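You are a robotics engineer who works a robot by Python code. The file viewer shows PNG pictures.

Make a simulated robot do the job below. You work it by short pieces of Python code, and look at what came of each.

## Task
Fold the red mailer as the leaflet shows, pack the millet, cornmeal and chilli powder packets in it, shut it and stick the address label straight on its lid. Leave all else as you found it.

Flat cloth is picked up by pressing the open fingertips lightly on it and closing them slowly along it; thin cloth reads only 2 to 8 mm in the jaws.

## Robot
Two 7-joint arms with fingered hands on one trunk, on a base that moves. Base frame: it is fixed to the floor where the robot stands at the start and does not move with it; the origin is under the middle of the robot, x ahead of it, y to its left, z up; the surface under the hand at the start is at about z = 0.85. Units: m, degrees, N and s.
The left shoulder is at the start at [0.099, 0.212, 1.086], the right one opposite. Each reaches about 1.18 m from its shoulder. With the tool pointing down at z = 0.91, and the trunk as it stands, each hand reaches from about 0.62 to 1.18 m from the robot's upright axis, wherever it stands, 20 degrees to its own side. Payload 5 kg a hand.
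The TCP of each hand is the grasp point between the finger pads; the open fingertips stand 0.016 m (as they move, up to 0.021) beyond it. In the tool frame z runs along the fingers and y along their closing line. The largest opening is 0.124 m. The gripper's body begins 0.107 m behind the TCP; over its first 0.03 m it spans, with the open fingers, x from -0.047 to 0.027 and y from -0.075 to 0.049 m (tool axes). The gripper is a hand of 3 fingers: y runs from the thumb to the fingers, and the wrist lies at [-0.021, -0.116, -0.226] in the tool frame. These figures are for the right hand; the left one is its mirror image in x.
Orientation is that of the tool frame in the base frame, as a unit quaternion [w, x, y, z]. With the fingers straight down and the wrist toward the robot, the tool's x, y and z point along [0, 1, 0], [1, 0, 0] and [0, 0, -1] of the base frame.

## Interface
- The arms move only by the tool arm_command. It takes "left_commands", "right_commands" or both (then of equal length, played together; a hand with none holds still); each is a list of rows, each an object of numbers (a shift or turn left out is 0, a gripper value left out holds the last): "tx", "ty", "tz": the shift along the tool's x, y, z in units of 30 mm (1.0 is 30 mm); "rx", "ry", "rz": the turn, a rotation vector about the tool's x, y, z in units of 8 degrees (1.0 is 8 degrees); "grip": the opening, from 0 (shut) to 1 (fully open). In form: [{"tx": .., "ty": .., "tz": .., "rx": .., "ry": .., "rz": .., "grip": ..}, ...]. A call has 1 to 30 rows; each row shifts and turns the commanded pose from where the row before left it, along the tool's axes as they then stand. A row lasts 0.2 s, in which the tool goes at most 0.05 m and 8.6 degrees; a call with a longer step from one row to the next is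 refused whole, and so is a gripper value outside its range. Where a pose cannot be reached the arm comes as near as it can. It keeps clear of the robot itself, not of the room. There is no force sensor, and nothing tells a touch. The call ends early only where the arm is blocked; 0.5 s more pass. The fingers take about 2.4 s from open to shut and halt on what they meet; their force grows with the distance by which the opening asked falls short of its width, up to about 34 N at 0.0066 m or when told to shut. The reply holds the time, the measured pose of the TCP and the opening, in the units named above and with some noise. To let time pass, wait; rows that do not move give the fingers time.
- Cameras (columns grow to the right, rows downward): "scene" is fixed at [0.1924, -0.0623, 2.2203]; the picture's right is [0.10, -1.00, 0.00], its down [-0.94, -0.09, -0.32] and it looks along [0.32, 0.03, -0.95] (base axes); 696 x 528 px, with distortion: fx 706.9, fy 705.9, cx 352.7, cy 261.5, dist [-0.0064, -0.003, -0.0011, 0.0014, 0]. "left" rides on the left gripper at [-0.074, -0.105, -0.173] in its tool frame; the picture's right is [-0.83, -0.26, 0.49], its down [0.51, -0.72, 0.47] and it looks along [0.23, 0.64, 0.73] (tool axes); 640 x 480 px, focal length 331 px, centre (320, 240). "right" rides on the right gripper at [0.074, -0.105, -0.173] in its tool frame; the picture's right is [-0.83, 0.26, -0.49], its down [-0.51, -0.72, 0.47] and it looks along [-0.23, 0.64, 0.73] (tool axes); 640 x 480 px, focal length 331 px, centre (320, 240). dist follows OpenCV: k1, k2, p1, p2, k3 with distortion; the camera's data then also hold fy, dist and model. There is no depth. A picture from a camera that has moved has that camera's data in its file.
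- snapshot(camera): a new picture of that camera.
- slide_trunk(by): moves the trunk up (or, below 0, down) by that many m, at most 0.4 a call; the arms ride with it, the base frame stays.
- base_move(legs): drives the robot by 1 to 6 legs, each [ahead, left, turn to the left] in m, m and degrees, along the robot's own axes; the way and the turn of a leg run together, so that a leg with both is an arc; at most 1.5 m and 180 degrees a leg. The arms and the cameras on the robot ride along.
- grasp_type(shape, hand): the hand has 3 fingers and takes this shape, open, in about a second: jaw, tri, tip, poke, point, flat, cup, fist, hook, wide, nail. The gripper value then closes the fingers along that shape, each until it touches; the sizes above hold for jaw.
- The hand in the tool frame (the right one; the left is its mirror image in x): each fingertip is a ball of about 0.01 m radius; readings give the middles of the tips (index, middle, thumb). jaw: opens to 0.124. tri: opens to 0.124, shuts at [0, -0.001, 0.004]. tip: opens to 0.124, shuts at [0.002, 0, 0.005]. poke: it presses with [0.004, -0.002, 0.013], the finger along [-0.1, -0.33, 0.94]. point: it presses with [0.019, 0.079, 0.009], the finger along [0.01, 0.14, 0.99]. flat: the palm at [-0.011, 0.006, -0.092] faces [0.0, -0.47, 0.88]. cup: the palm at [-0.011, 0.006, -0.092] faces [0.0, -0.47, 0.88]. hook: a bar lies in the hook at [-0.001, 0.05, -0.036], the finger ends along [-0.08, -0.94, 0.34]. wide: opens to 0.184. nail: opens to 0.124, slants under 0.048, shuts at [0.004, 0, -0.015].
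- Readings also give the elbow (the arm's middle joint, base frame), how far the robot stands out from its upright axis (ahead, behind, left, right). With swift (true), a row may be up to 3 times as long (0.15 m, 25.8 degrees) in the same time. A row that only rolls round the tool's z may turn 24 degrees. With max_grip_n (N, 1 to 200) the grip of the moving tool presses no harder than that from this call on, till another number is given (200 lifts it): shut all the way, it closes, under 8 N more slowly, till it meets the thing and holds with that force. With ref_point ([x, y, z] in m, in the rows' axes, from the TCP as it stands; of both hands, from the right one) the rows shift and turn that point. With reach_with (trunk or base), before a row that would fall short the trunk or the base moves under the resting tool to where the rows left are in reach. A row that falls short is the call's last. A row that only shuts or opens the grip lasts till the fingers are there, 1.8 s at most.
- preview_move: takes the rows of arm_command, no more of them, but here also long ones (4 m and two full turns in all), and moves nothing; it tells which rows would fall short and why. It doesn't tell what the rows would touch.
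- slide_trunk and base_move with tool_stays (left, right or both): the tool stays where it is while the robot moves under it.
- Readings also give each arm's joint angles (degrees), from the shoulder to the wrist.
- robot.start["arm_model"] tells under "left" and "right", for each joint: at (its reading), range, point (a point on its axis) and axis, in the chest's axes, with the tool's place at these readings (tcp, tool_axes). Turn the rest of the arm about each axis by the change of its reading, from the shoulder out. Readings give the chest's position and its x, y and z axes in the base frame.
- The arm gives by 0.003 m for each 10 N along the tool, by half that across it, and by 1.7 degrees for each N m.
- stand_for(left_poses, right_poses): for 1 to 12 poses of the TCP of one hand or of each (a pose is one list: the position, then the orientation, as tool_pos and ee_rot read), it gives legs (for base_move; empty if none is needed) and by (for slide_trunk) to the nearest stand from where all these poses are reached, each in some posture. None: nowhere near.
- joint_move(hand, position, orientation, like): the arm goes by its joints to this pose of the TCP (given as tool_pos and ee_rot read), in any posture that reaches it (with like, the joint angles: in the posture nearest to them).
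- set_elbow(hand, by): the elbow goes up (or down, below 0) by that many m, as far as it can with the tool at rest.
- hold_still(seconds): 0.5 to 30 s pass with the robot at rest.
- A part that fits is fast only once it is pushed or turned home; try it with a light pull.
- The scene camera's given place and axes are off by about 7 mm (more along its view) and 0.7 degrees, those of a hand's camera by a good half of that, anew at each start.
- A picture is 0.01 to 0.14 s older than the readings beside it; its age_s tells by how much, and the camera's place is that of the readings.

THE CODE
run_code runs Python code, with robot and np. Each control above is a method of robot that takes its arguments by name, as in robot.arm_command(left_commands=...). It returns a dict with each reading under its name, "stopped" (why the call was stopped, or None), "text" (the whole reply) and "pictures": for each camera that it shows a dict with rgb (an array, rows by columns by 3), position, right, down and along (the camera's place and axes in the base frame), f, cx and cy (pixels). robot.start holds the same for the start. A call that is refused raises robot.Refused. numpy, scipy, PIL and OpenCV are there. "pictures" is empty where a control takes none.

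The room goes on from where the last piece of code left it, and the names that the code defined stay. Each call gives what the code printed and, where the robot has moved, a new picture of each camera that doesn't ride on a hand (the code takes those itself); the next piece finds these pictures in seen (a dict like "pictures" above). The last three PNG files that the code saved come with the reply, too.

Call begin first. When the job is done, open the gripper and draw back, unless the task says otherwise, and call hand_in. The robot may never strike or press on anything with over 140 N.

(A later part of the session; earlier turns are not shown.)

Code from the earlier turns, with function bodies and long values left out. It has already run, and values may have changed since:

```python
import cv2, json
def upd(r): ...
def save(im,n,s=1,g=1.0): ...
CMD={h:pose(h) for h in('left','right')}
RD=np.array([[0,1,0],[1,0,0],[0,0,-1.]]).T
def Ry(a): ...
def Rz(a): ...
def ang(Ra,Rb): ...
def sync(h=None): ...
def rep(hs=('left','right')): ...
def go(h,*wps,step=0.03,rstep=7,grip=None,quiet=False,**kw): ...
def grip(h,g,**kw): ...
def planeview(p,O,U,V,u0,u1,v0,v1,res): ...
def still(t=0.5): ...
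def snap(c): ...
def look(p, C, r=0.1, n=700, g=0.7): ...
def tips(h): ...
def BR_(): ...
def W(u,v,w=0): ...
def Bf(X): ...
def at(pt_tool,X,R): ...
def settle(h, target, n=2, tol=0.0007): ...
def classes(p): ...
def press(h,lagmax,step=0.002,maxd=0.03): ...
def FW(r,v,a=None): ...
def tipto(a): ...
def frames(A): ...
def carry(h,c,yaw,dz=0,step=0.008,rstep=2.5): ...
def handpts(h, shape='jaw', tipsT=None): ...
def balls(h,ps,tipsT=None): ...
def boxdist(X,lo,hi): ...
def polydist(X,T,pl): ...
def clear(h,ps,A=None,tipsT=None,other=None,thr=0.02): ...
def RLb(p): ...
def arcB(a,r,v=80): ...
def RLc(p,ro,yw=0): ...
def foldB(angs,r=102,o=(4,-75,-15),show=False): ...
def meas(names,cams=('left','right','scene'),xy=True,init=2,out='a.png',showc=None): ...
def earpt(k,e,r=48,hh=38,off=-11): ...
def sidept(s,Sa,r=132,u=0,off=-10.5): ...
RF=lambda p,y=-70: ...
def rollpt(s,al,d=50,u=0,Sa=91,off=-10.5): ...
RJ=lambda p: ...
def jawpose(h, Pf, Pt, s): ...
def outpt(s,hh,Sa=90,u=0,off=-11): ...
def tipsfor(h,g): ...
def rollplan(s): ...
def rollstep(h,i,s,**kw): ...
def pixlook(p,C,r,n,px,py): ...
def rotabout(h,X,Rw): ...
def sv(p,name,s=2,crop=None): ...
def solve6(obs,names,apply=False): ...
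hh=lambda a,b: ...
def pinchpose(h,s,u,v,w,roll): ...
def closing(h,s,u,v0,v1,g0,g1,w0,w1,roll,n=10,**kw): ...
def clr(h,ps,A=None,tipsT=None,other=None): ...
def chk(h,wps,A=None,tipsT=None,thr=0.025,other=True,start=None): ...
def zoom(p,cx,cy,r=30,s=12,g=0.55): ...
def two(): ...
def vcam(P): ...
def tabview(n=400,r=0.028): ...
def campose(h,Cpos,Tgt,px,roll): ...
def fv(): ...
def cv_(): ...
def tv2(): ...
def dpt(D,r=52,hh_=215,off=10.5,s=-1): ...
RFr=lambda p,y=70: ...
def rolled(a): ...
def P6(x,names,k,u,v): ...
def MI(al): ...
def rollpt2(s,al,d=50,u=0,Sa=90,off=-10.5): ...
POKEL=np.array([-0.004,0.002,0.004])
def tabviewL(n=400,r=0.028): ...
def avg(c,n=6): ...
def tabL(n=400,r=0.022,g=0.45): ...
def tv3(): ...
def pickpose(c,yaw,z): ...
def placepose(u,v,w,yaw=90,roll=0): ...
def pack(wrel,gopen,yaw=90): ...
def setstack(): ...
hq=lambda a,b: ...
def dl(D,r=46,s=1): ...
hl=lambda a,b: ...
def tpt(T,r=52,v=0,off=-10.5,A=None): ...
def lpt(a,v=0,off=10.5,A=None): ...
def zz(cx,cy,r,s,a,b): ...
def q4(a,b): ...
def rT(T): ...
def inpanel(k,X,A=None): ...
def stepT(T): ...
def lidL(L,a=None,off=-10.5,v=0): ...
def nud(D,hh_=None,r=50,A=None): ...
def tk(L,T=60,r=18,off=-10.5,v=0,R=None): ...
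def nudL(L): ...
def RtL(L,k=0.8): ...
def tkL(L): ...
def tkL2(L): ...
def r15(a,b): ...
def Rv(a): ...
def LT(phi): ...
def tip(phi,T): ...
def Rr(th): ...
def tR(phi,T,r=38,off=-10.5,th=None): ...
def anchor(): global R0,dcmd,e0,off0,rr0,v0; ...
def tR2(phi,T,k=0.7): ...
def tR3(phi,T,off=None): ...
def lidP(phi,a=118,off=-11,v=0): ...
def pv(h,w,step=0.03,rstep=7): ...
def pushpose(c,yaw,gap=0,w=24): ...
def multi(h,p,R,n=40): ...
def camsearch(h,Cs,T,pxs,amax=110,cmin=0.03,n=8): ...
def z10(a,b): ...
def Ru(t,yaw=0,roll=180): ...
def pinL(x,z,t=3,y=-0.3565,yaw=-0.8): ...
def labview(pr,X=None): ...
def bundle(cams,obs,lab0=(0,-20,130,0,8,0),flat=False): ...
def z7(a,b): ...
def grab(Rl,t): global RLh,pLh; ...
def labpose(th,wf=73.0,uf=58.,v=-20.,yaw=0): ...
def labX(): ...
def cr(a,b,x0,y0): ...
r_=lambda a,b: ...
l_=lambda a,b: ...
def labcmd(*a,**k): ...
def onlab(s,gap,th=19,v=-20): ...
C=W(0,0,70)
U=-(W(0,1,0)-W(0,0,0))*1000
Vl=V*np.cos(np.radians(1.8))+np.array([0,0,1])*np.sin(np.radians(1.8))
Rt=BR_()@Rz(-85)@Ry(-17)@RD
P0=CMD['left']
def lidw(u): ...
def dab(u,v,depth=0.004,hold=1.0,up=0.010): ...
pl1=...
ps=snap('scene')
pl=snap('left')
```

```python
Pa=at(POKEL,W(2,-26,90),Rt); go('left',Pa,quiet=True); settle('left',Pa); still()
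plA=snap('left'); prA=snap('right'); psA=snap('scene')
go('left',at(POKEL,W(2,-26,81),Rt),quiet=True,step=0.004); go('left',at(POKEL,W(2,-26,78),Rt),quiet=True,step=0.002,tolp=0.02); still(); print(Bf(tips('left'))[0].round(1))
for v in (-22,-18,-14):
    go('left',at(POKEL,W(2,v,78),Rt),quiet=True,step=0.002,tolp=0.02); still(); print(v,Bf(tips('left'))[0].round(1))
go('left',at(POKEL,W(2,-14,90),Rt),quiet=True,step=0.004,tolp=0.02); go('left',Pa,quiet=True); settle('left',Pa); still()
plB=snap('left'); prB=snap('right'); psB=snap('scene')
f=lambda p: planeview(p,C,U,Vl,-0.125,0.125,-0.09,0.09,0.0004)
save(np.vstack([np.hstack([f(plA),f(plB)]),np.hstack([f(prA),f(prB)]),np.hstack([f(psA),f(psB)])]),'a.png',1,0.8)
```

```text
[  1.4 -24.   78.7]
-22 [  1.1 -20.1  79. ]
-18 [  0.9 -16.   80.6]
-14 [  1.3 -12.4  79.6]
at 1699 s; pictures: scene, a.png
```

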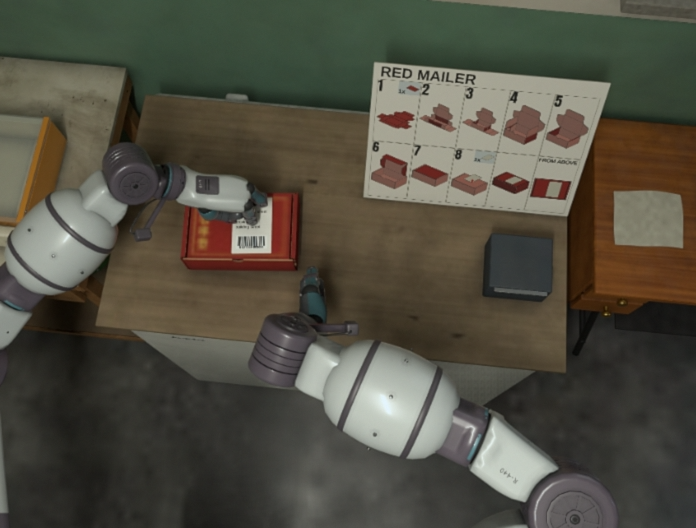

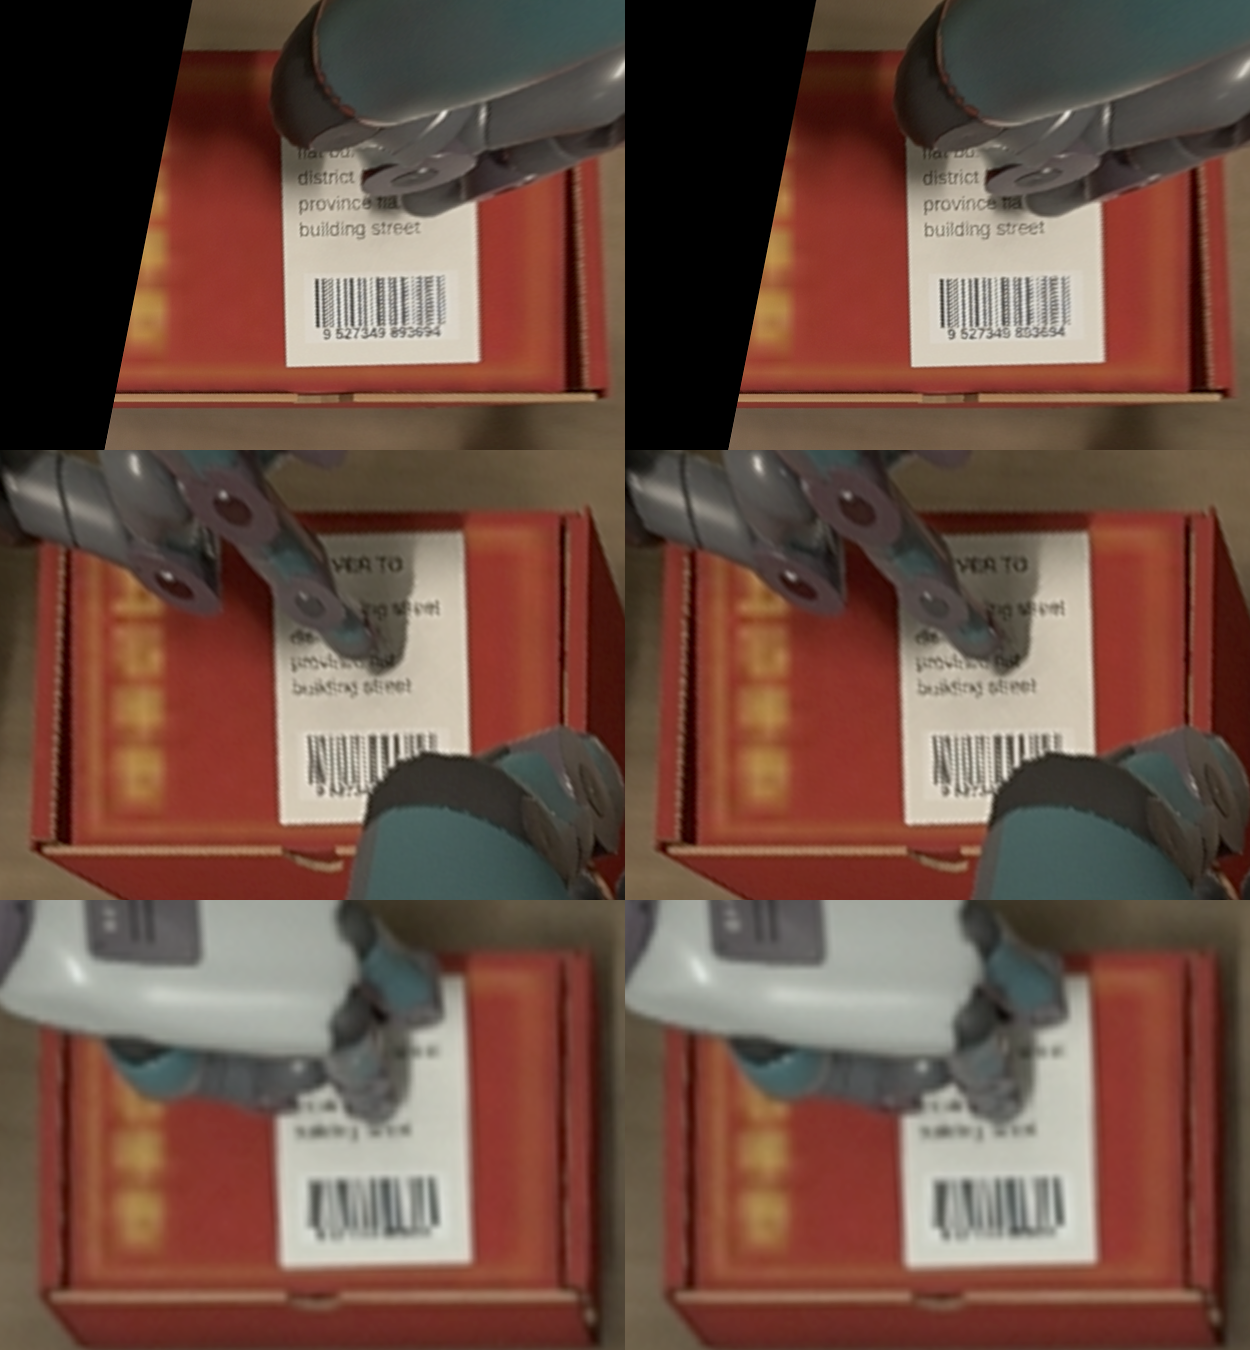

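```python
go('left',at(POKEL,W(2,-26,81),Rt),quiet=True,step=0.004); go('left',at(POKEL,W(2,-26,75.8),Rt),quiet=True,step=0.002,tolp=0.02); still(); print(Bf(tips('left'))[0].round(1))
ims=[]
for v in (-22,-18,-14):
    go('left',at(POKEL,W(2,v,75.8),Rt),quiet=True,step=0.002,tolp=0.02); still(); print(v,Bf(tips('left'))[0].round(1)); ims.append(f(snap('right')))
go('left',at(POKEL,W(2,-14,90),Rt),quiet=True,step=0.004,tolp=0.02); go('left',Pa,quiet=True); settle('left',Pa); still()
plB=snap('left'); prB=snap('right'); psB=snap('scene')
save(np.vstack([np.hstack([f(plA),f(plB)]),np.hstack([f(prA),f(prB)]),np.hstack([f(psA),f(psB)])]),'a.png',1,0.8)
save(np.vstack(ims),'b.png',1,0.8)
```

```text
[  1.7 -25.8  80.6]
-22 [  2.  -20.8  79. ]
-18 [  1.6 -16.5  78.3]
-14 [ -0.2 -10.5  77.3]
at 1710 s; pictures: scene, a.png, b.png
```

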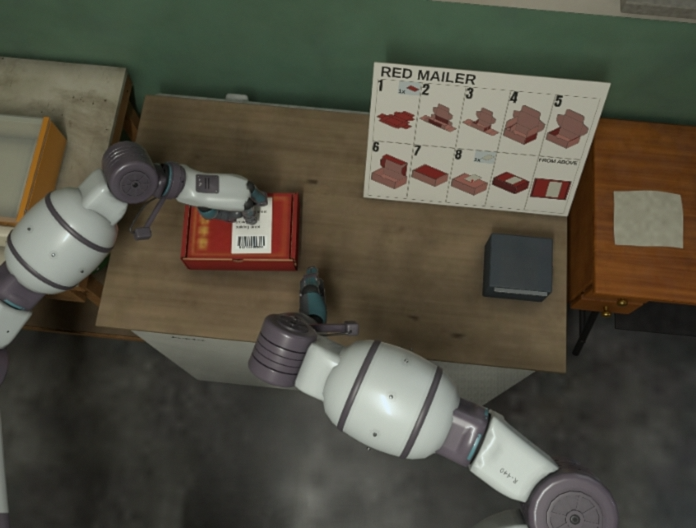

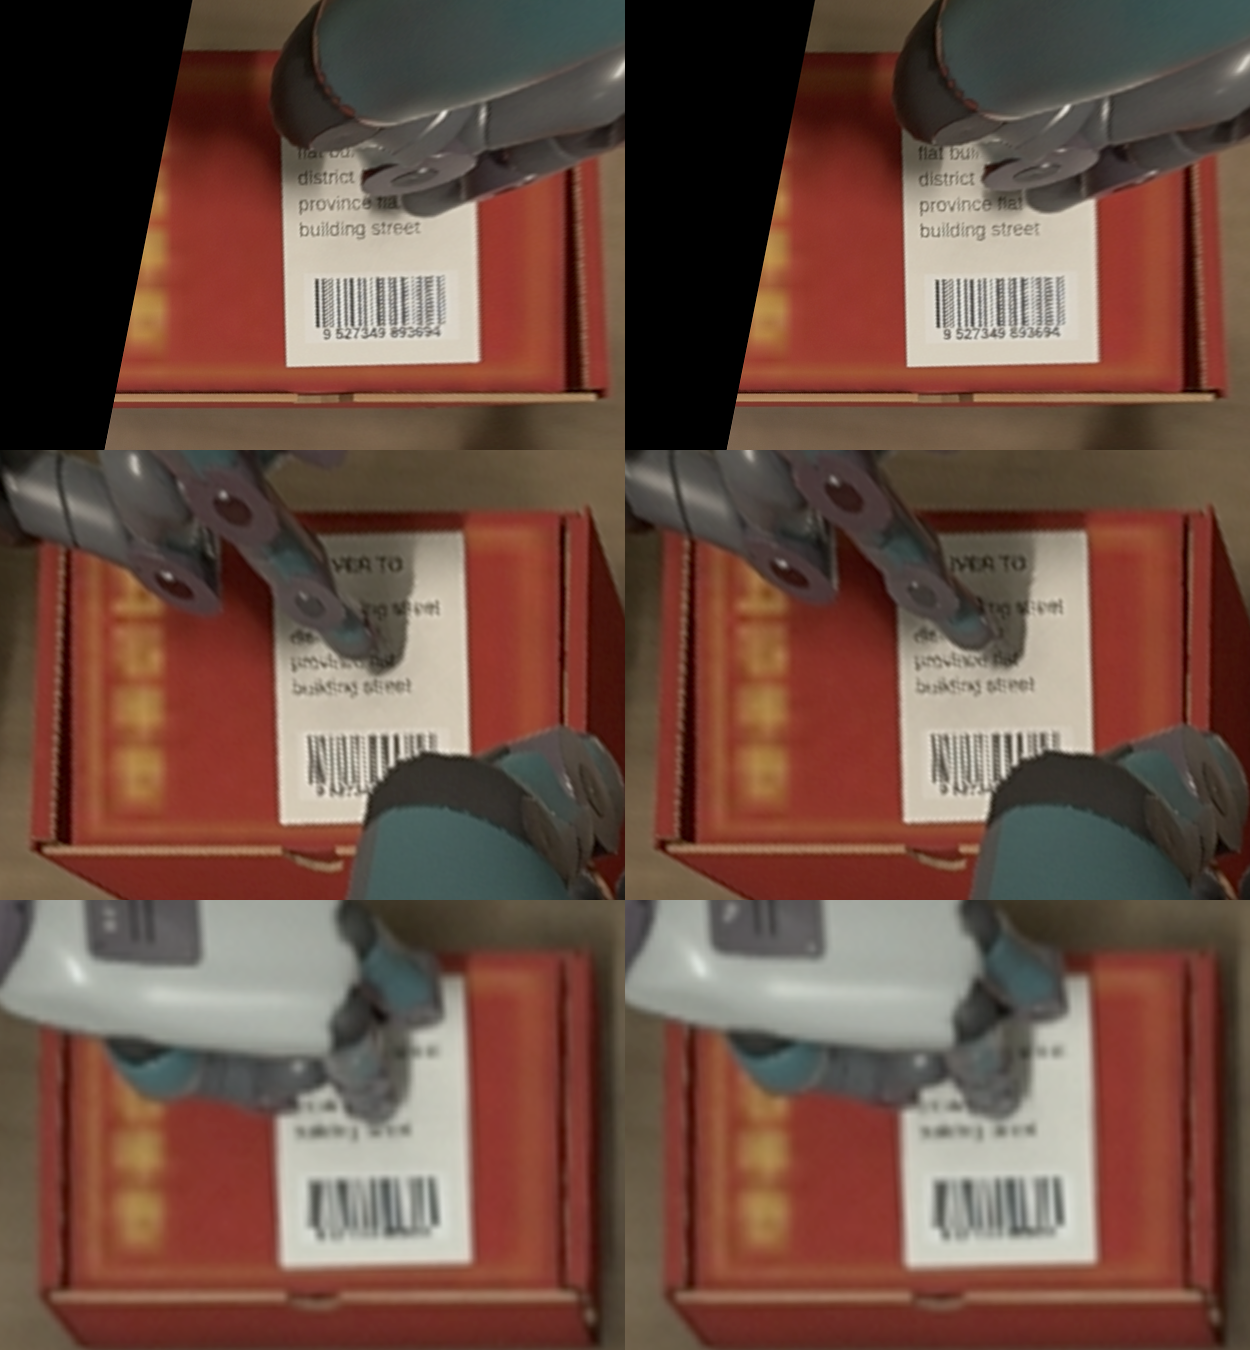

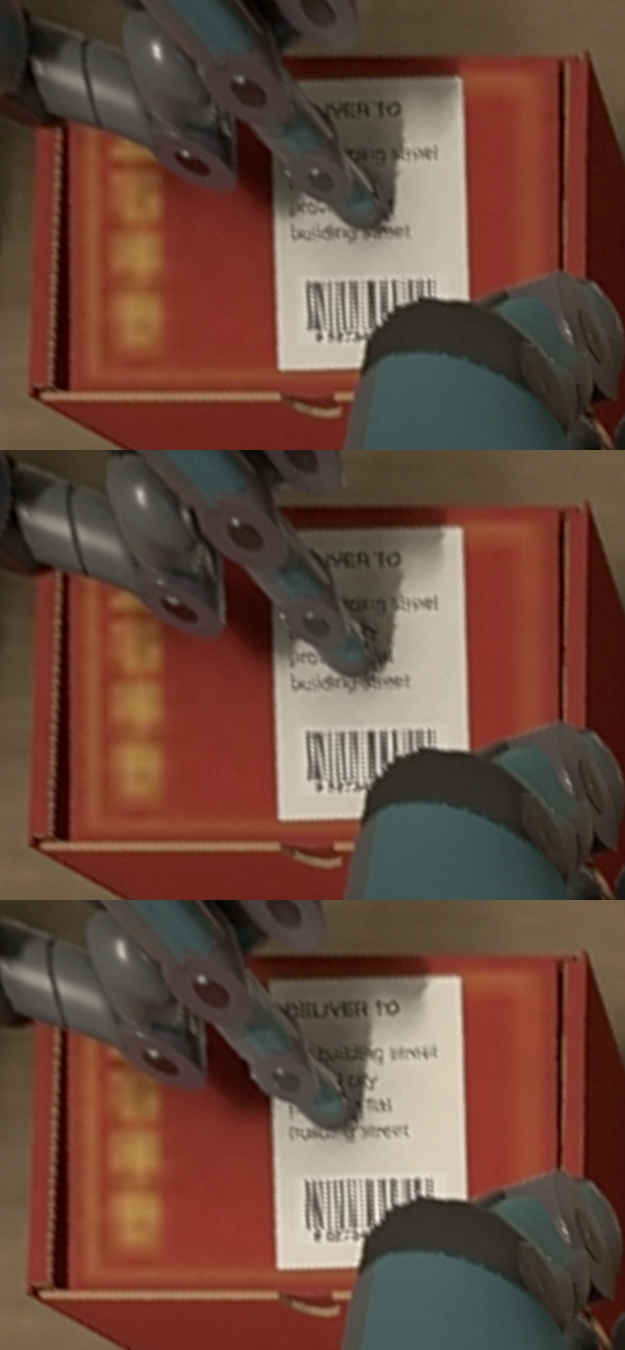

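```python
for uv in [(2,-23),(-24,-23),(28,-23)]:
    print(uv); pl1,pr1=dab(*uv,depth=0.0055,hold=1.5)
go('left',at(POKEL,W(28,-10,125),Rt),step=0.015)
still(); ps=snap('scene'); pl=snap('left'); pr=snap('right')
save(zoom(ps,240,230,70,7),'a.png'); save(pl,'c.png',1.5,0.8); save(f(pr),'b.png',1.5,0.8)
```

```text
(2, -23)
left lags [-0.8, -0.3, 1.0, 3.0, 4.8, 6.0] ang 0.2 tips [[2.0, -24.0, 80.7], [16.2, 1.0, 137.6], [-5.7, -2.9, 130.2]]
   cmd w 73.4 meas [  1.3 -23.3  80.3]
(-24, -23)
left lags [0.8, 0.6, 2.6, 3.7, 5.0, 7.2] ang 0.3 tips [[-24.1, -21.2, 78.1], [-8.7, 2.4, 136.2], [-29.5, -1.0, 129.1]]
   cmd w 72.6 meas [-23.9 -21.7  78. ]
(28, -23)
left lags [2.3, 3.1, 4.3, 5.7] ang 0.2 tips [[27.2, -21.9, 79.9], [42.8, 2.1, 137.9], [21.9, -0.8, 130.1]]
   cmd w 77.1 meas [ 27.9 -21.8  78.6]
left pos [0.6993 0.1805 0.9917] err [ 1.2 -2.1 -0.5] ang 0.2 open 0.0 t 1739.1
at 1740 s; pictures: scene, a.png, c.png, b.png
```

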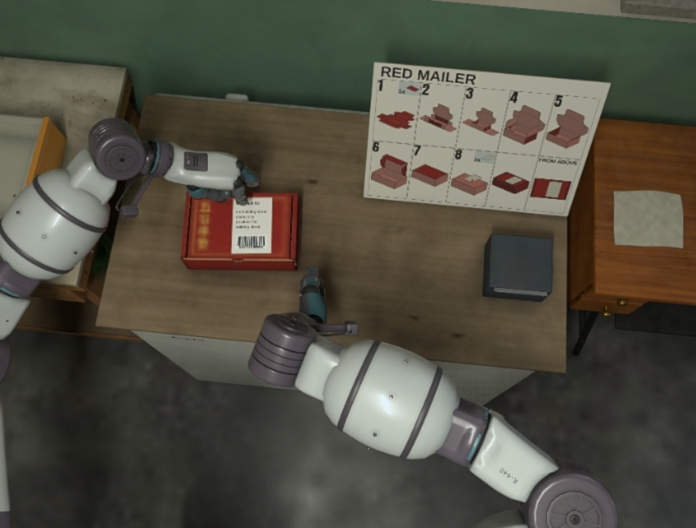

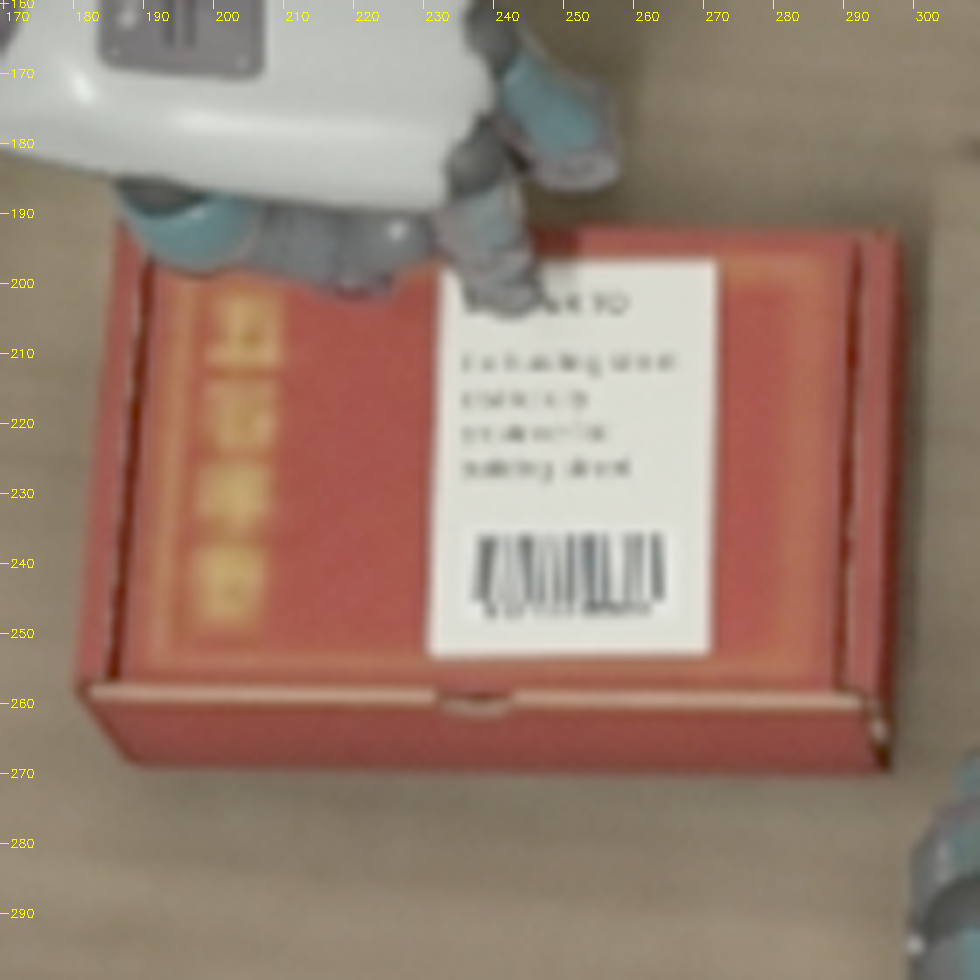

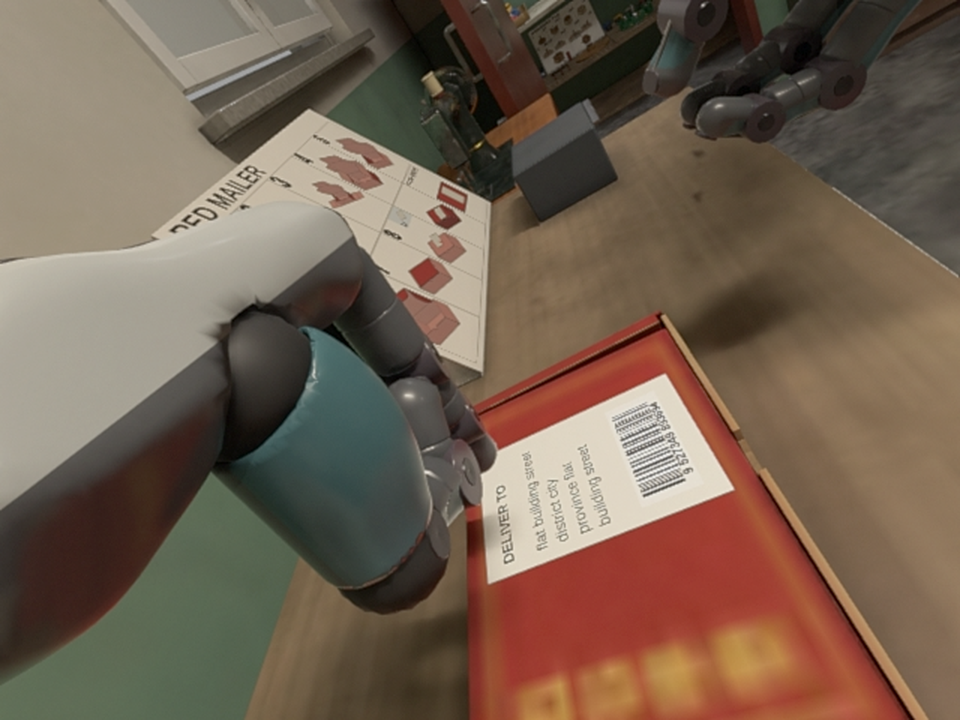

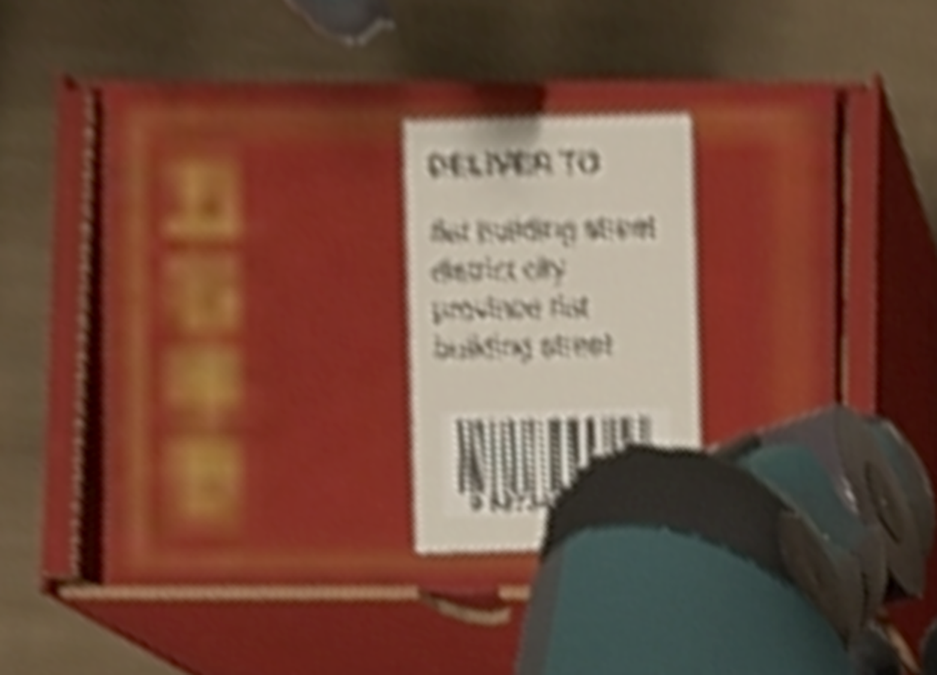

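```python
P=CMD['left']
w=[(P[0]+[0,0.02,0.06],P[1]),(P[0]+[-0.03,0.13,0.10],P[1])]
if pv('left',w):
    chk('left',w); go('left',*w,step=0.025)
P=CMD['right']
w=[(P[0]+[0.0,-0.06,0.04],P[1]),(P[0]+[0.0,-0.12,0.06],P[1])]
if pv('right',w):
    chk('right',w); go('right',*w,step=0.025)
still(); ps=snap('scene'); pl=snap('left'); pr=snap('right')
save(zoom(ps,240,230,70,7),'a.png'); save(pl,'b.png',1.5,0.8); save(pr,'c.png',1.5,0.8)
```

```text
every row is in reach
left path n=17: hand:184(index1/thumb2@0)
left pos [0.6692 0.3113 1.0918] err [ 1.1 -1.3 -0.4] ang 0.2 open 0.0 t 1741.7
every row is in reach
right path n=13: hand:291(thumb2/index2@0)
right pos [ 0.5397 -0.0927  1.0832] err [-0.7 -1.3  0.4] ang 0.3 open 0.009 t 1743.5
at 1744 s; pictures: scene, a.png, b.png, c.png
```

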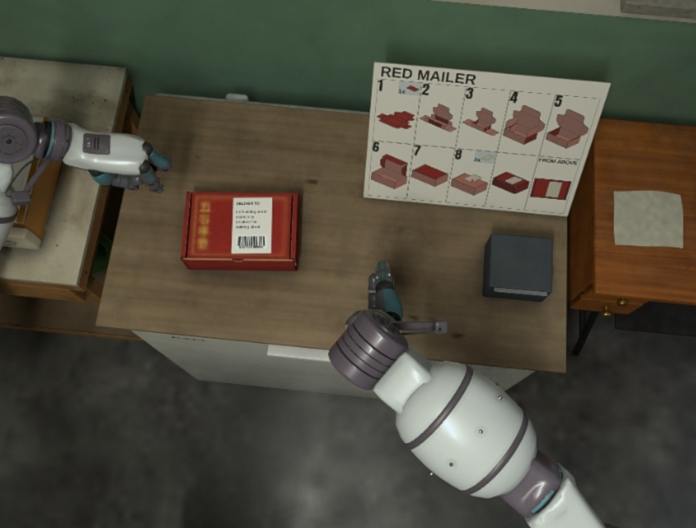

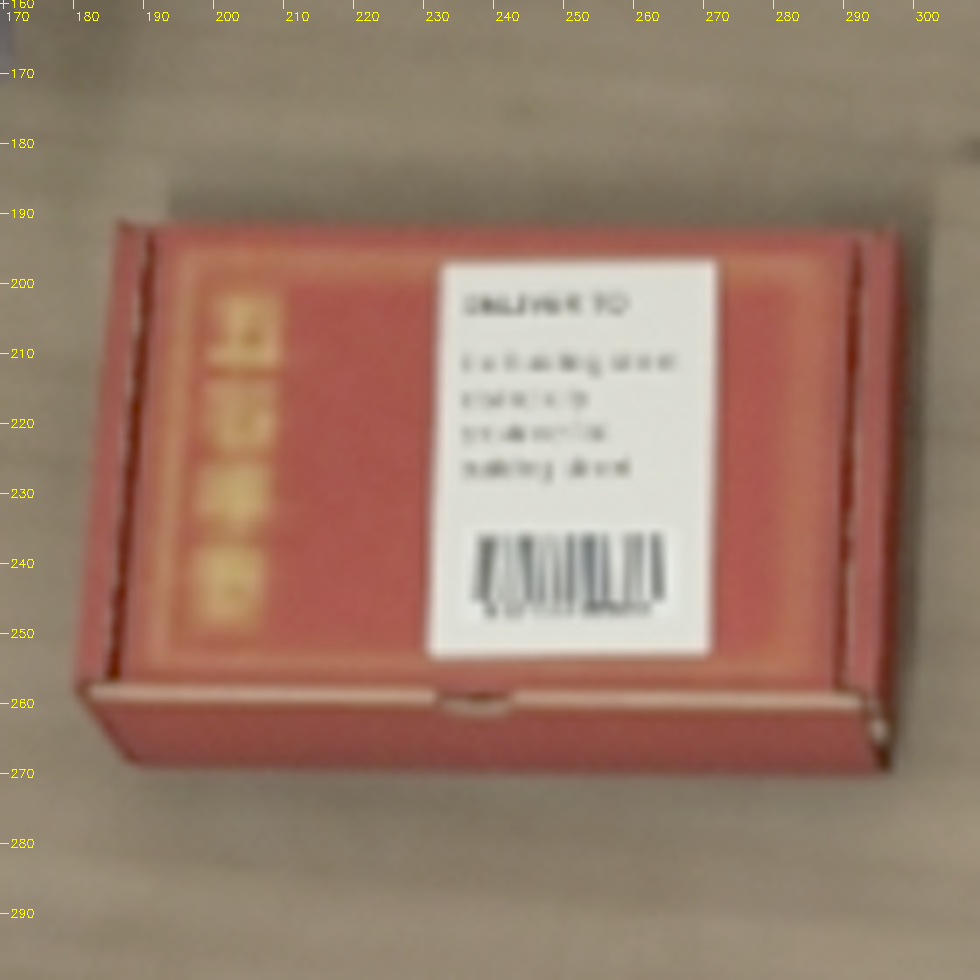

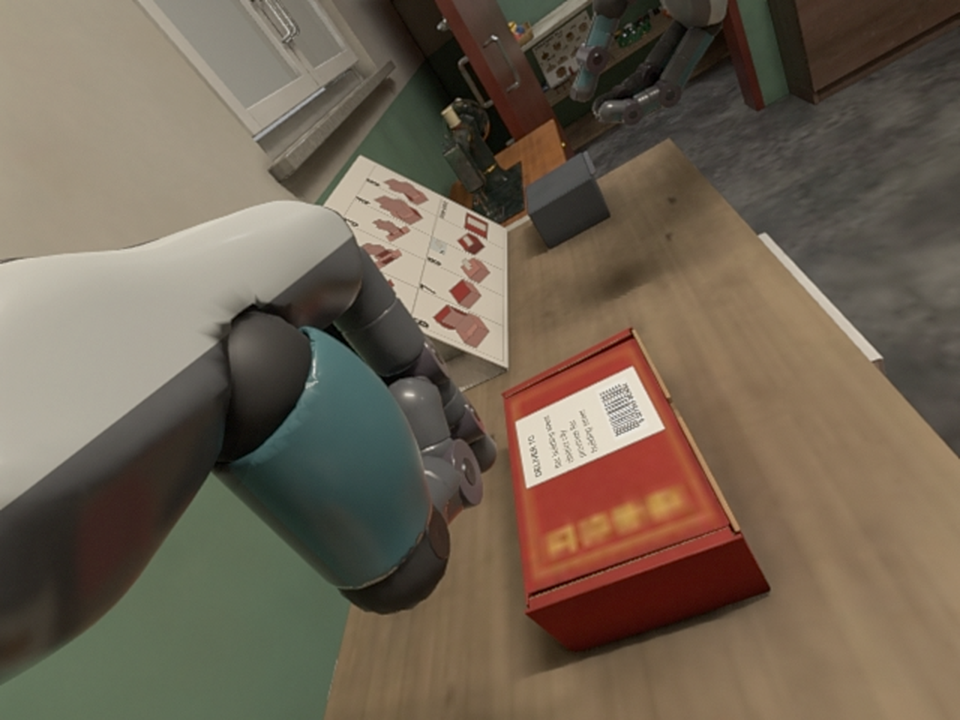

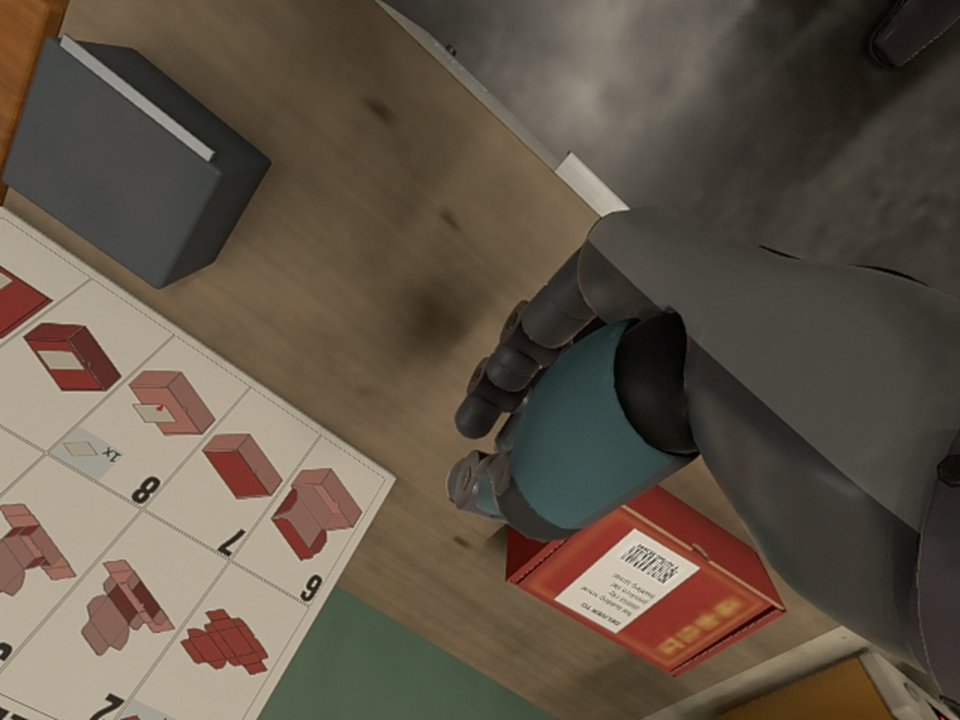

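```python
r=robot.grasp_type(shape='jaw',hand='left'); upd(r); print(r['stopped'])
sync('left')
grip('left',1.0)
grip('right',1.0,max_grip_n=200)
still(2); rep()
ps=snap('scene'); pl=snap('left'); pr=snap('right')
p0=robot.start['pictures']['scene']
save(np.hstack([p0['rgb'],ps['rgb']]),'a.png',1.3,0.75)
save(np.hstack([look(pl,W(0,0,36),0.15,650),look(pr,W(0,0,36),0.15,650)]),'b.png')
```

```text
None
left opening 0.1174 [[-0.0079, 0.0672, 0.0057], [0.015, 0.0725, 0.0054], [0.0, -0.0734, 0.002]]
right opening 0.1174 [[0.0089, 0.0712, 0.0041], [-0.0162, 0.0724, 0.0049], [-0.0001, -0.0719, 0.0024]]
left pos [0.669  0.3116 1.0919] err [0.  0.  0.1] ang 0.0 open 0.1176 t 1752.6
right pos [ 0.5399 -0.0923  1.0832] err [-0.5 -0.9  0.4] ang 0.3 open 0.1174 t 1752.6
at 1753 s; pictures: scene, a.png, b.png
```

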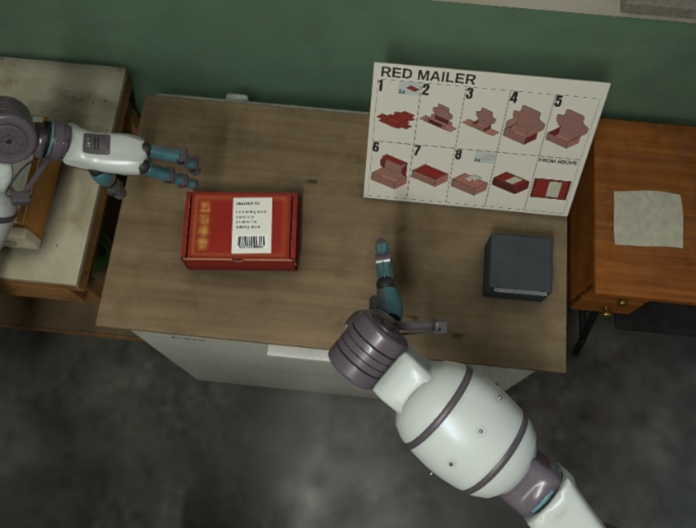

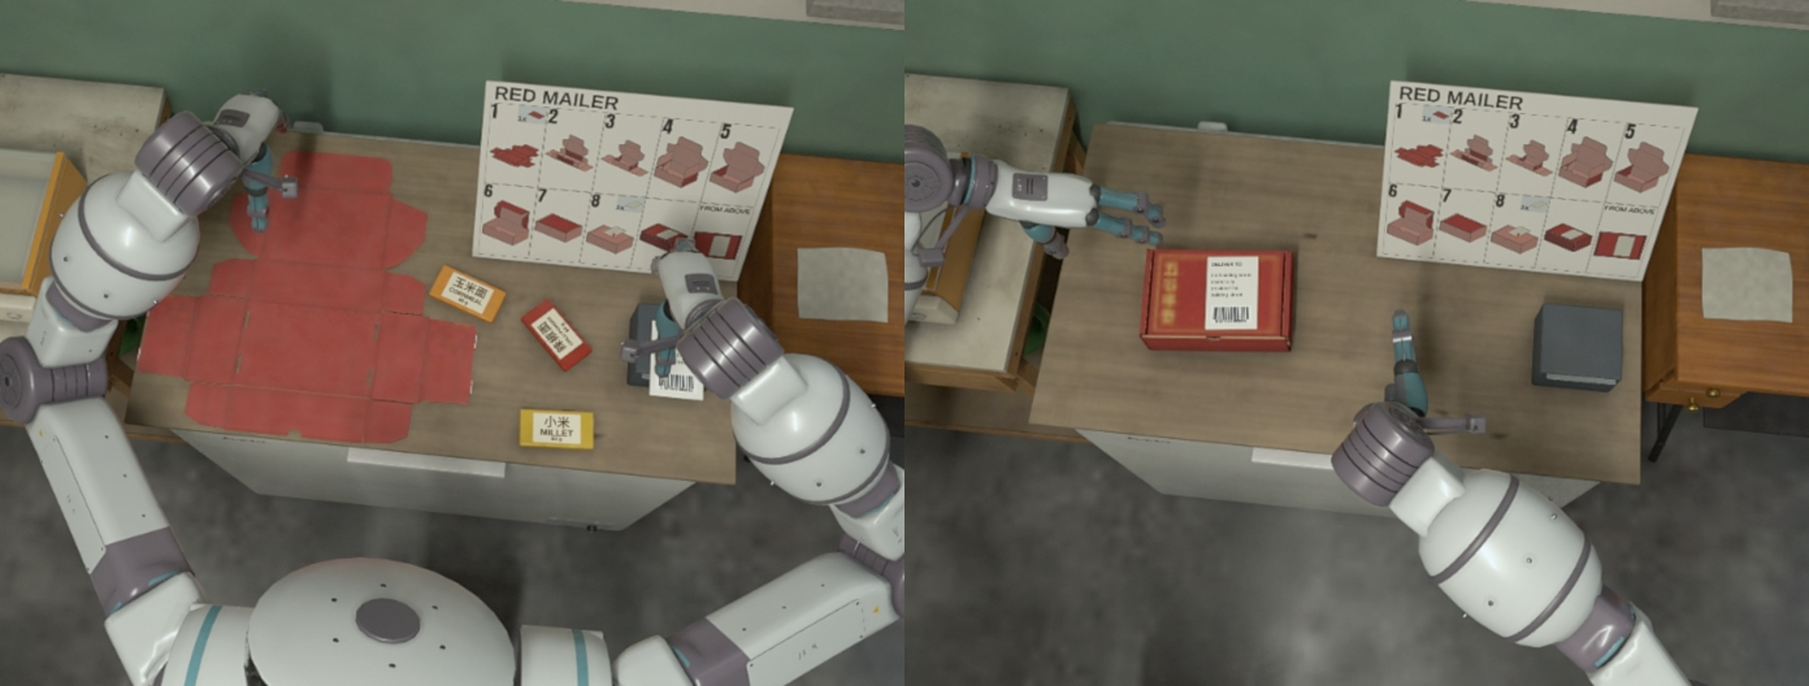

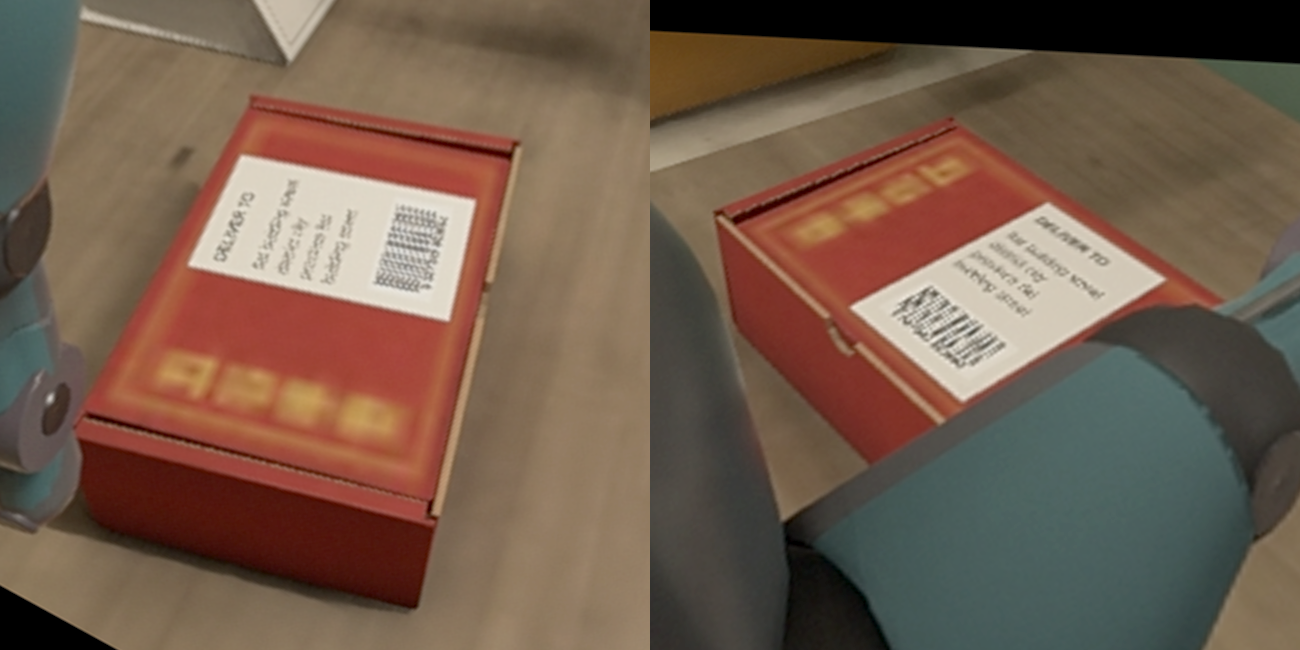

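```python
sync('left'); sync('right')
P=CMD['left']; w=[(P[0]+[-0.05,0.05,0.06],P[1])]
if pv('left',w): chk('left',w); go('left',*w,step=0.025)
P=CMD['right']; w=[(P[0]+[0.0,-0.05,0.05],P[1])]
if pv('right',w): chk('right',w); go('right',*w,step=0.025)
psA=snap('scene'); still(15); ps=snap('scene'); pl=snap('left'); rep()
d=np.abs(cv2.GaussianBlur(ps['rgb'].astype(float),(3,3),0)-cv2.GaussianBlur(psA['rgb'].astype(float),(3,3),0))[185:275,175:305]; print('max diff',d.max(),'mean',d.mean())
save(planeview(ps,C,U,Vl,-0.125,0.125,-0.1,0.09,0.0003),'a.png',1,0.75); save(look(pl,W(0,0,36),0.15,700),'b.png')
```

```text
every row is in reach
left path n=8: hand:330(index2/thumb2@0)
left pos [0.6194 0.3615 1.1522] err [ 0.4 -0.1  0.3] ang 0.2 open 0.1176 t 1756.2
every row is in reach
right path n=6: hand:370(thumb2/index2@0)
right pos [ 0.5386 -0.1427  1.1315] err [-1.3 -0.4 -1.7] ang 0.0 open 0.1174 t 1757.4
left pos [0.6198 0.3613 1.1524] err [ 0.8 -0.3  0.5] ang 0.0 open 0.1176 t 1772.5
right pos [ 0.5386 -0.1422  1.1316] err [-1.3  0.1 -1.6] ang 0.2 open 0.1174 t 1772.5
max diff 2.375 mean 0.4409170227920228
at 1773 s; pictures: scene, a.png, b.png
```

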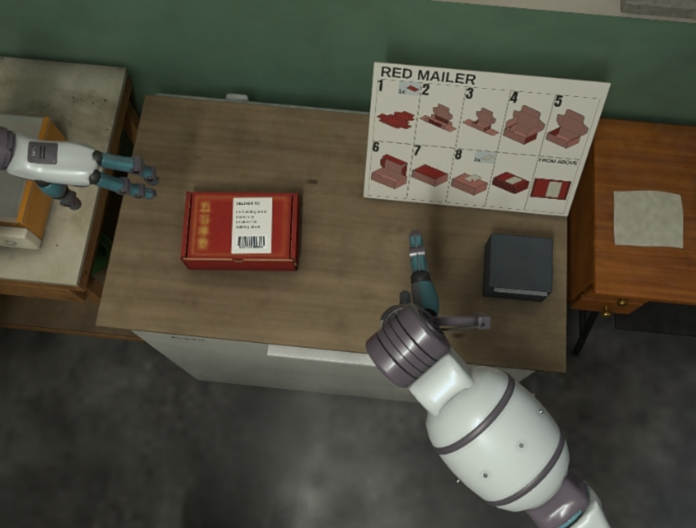

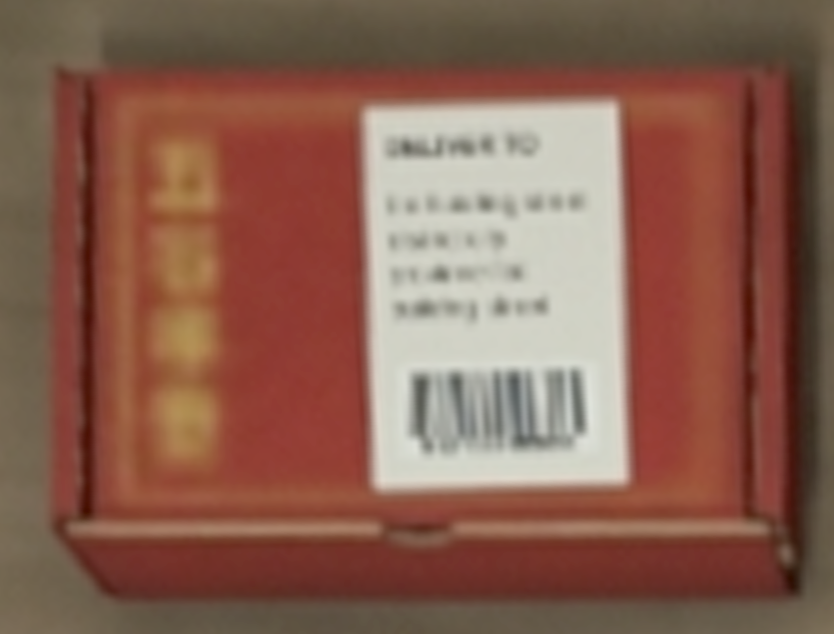

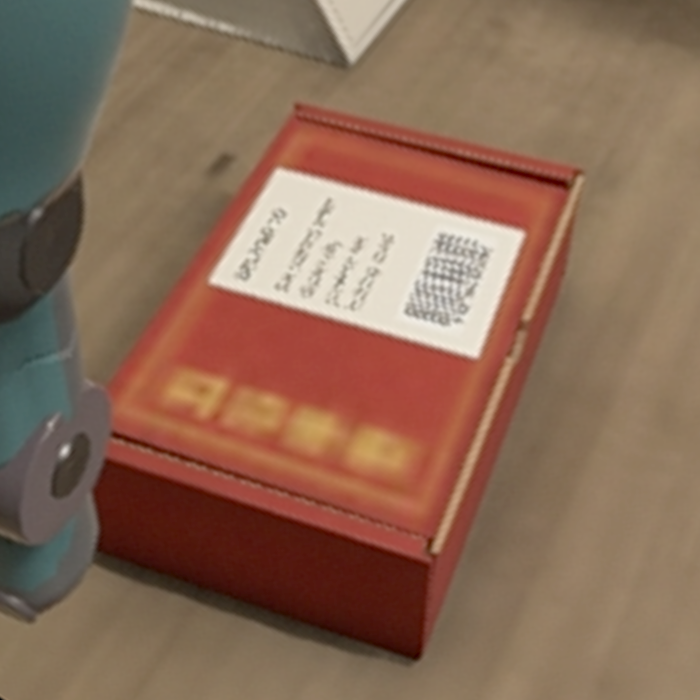

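Request:
hand_in()

```text
Handed in.
```

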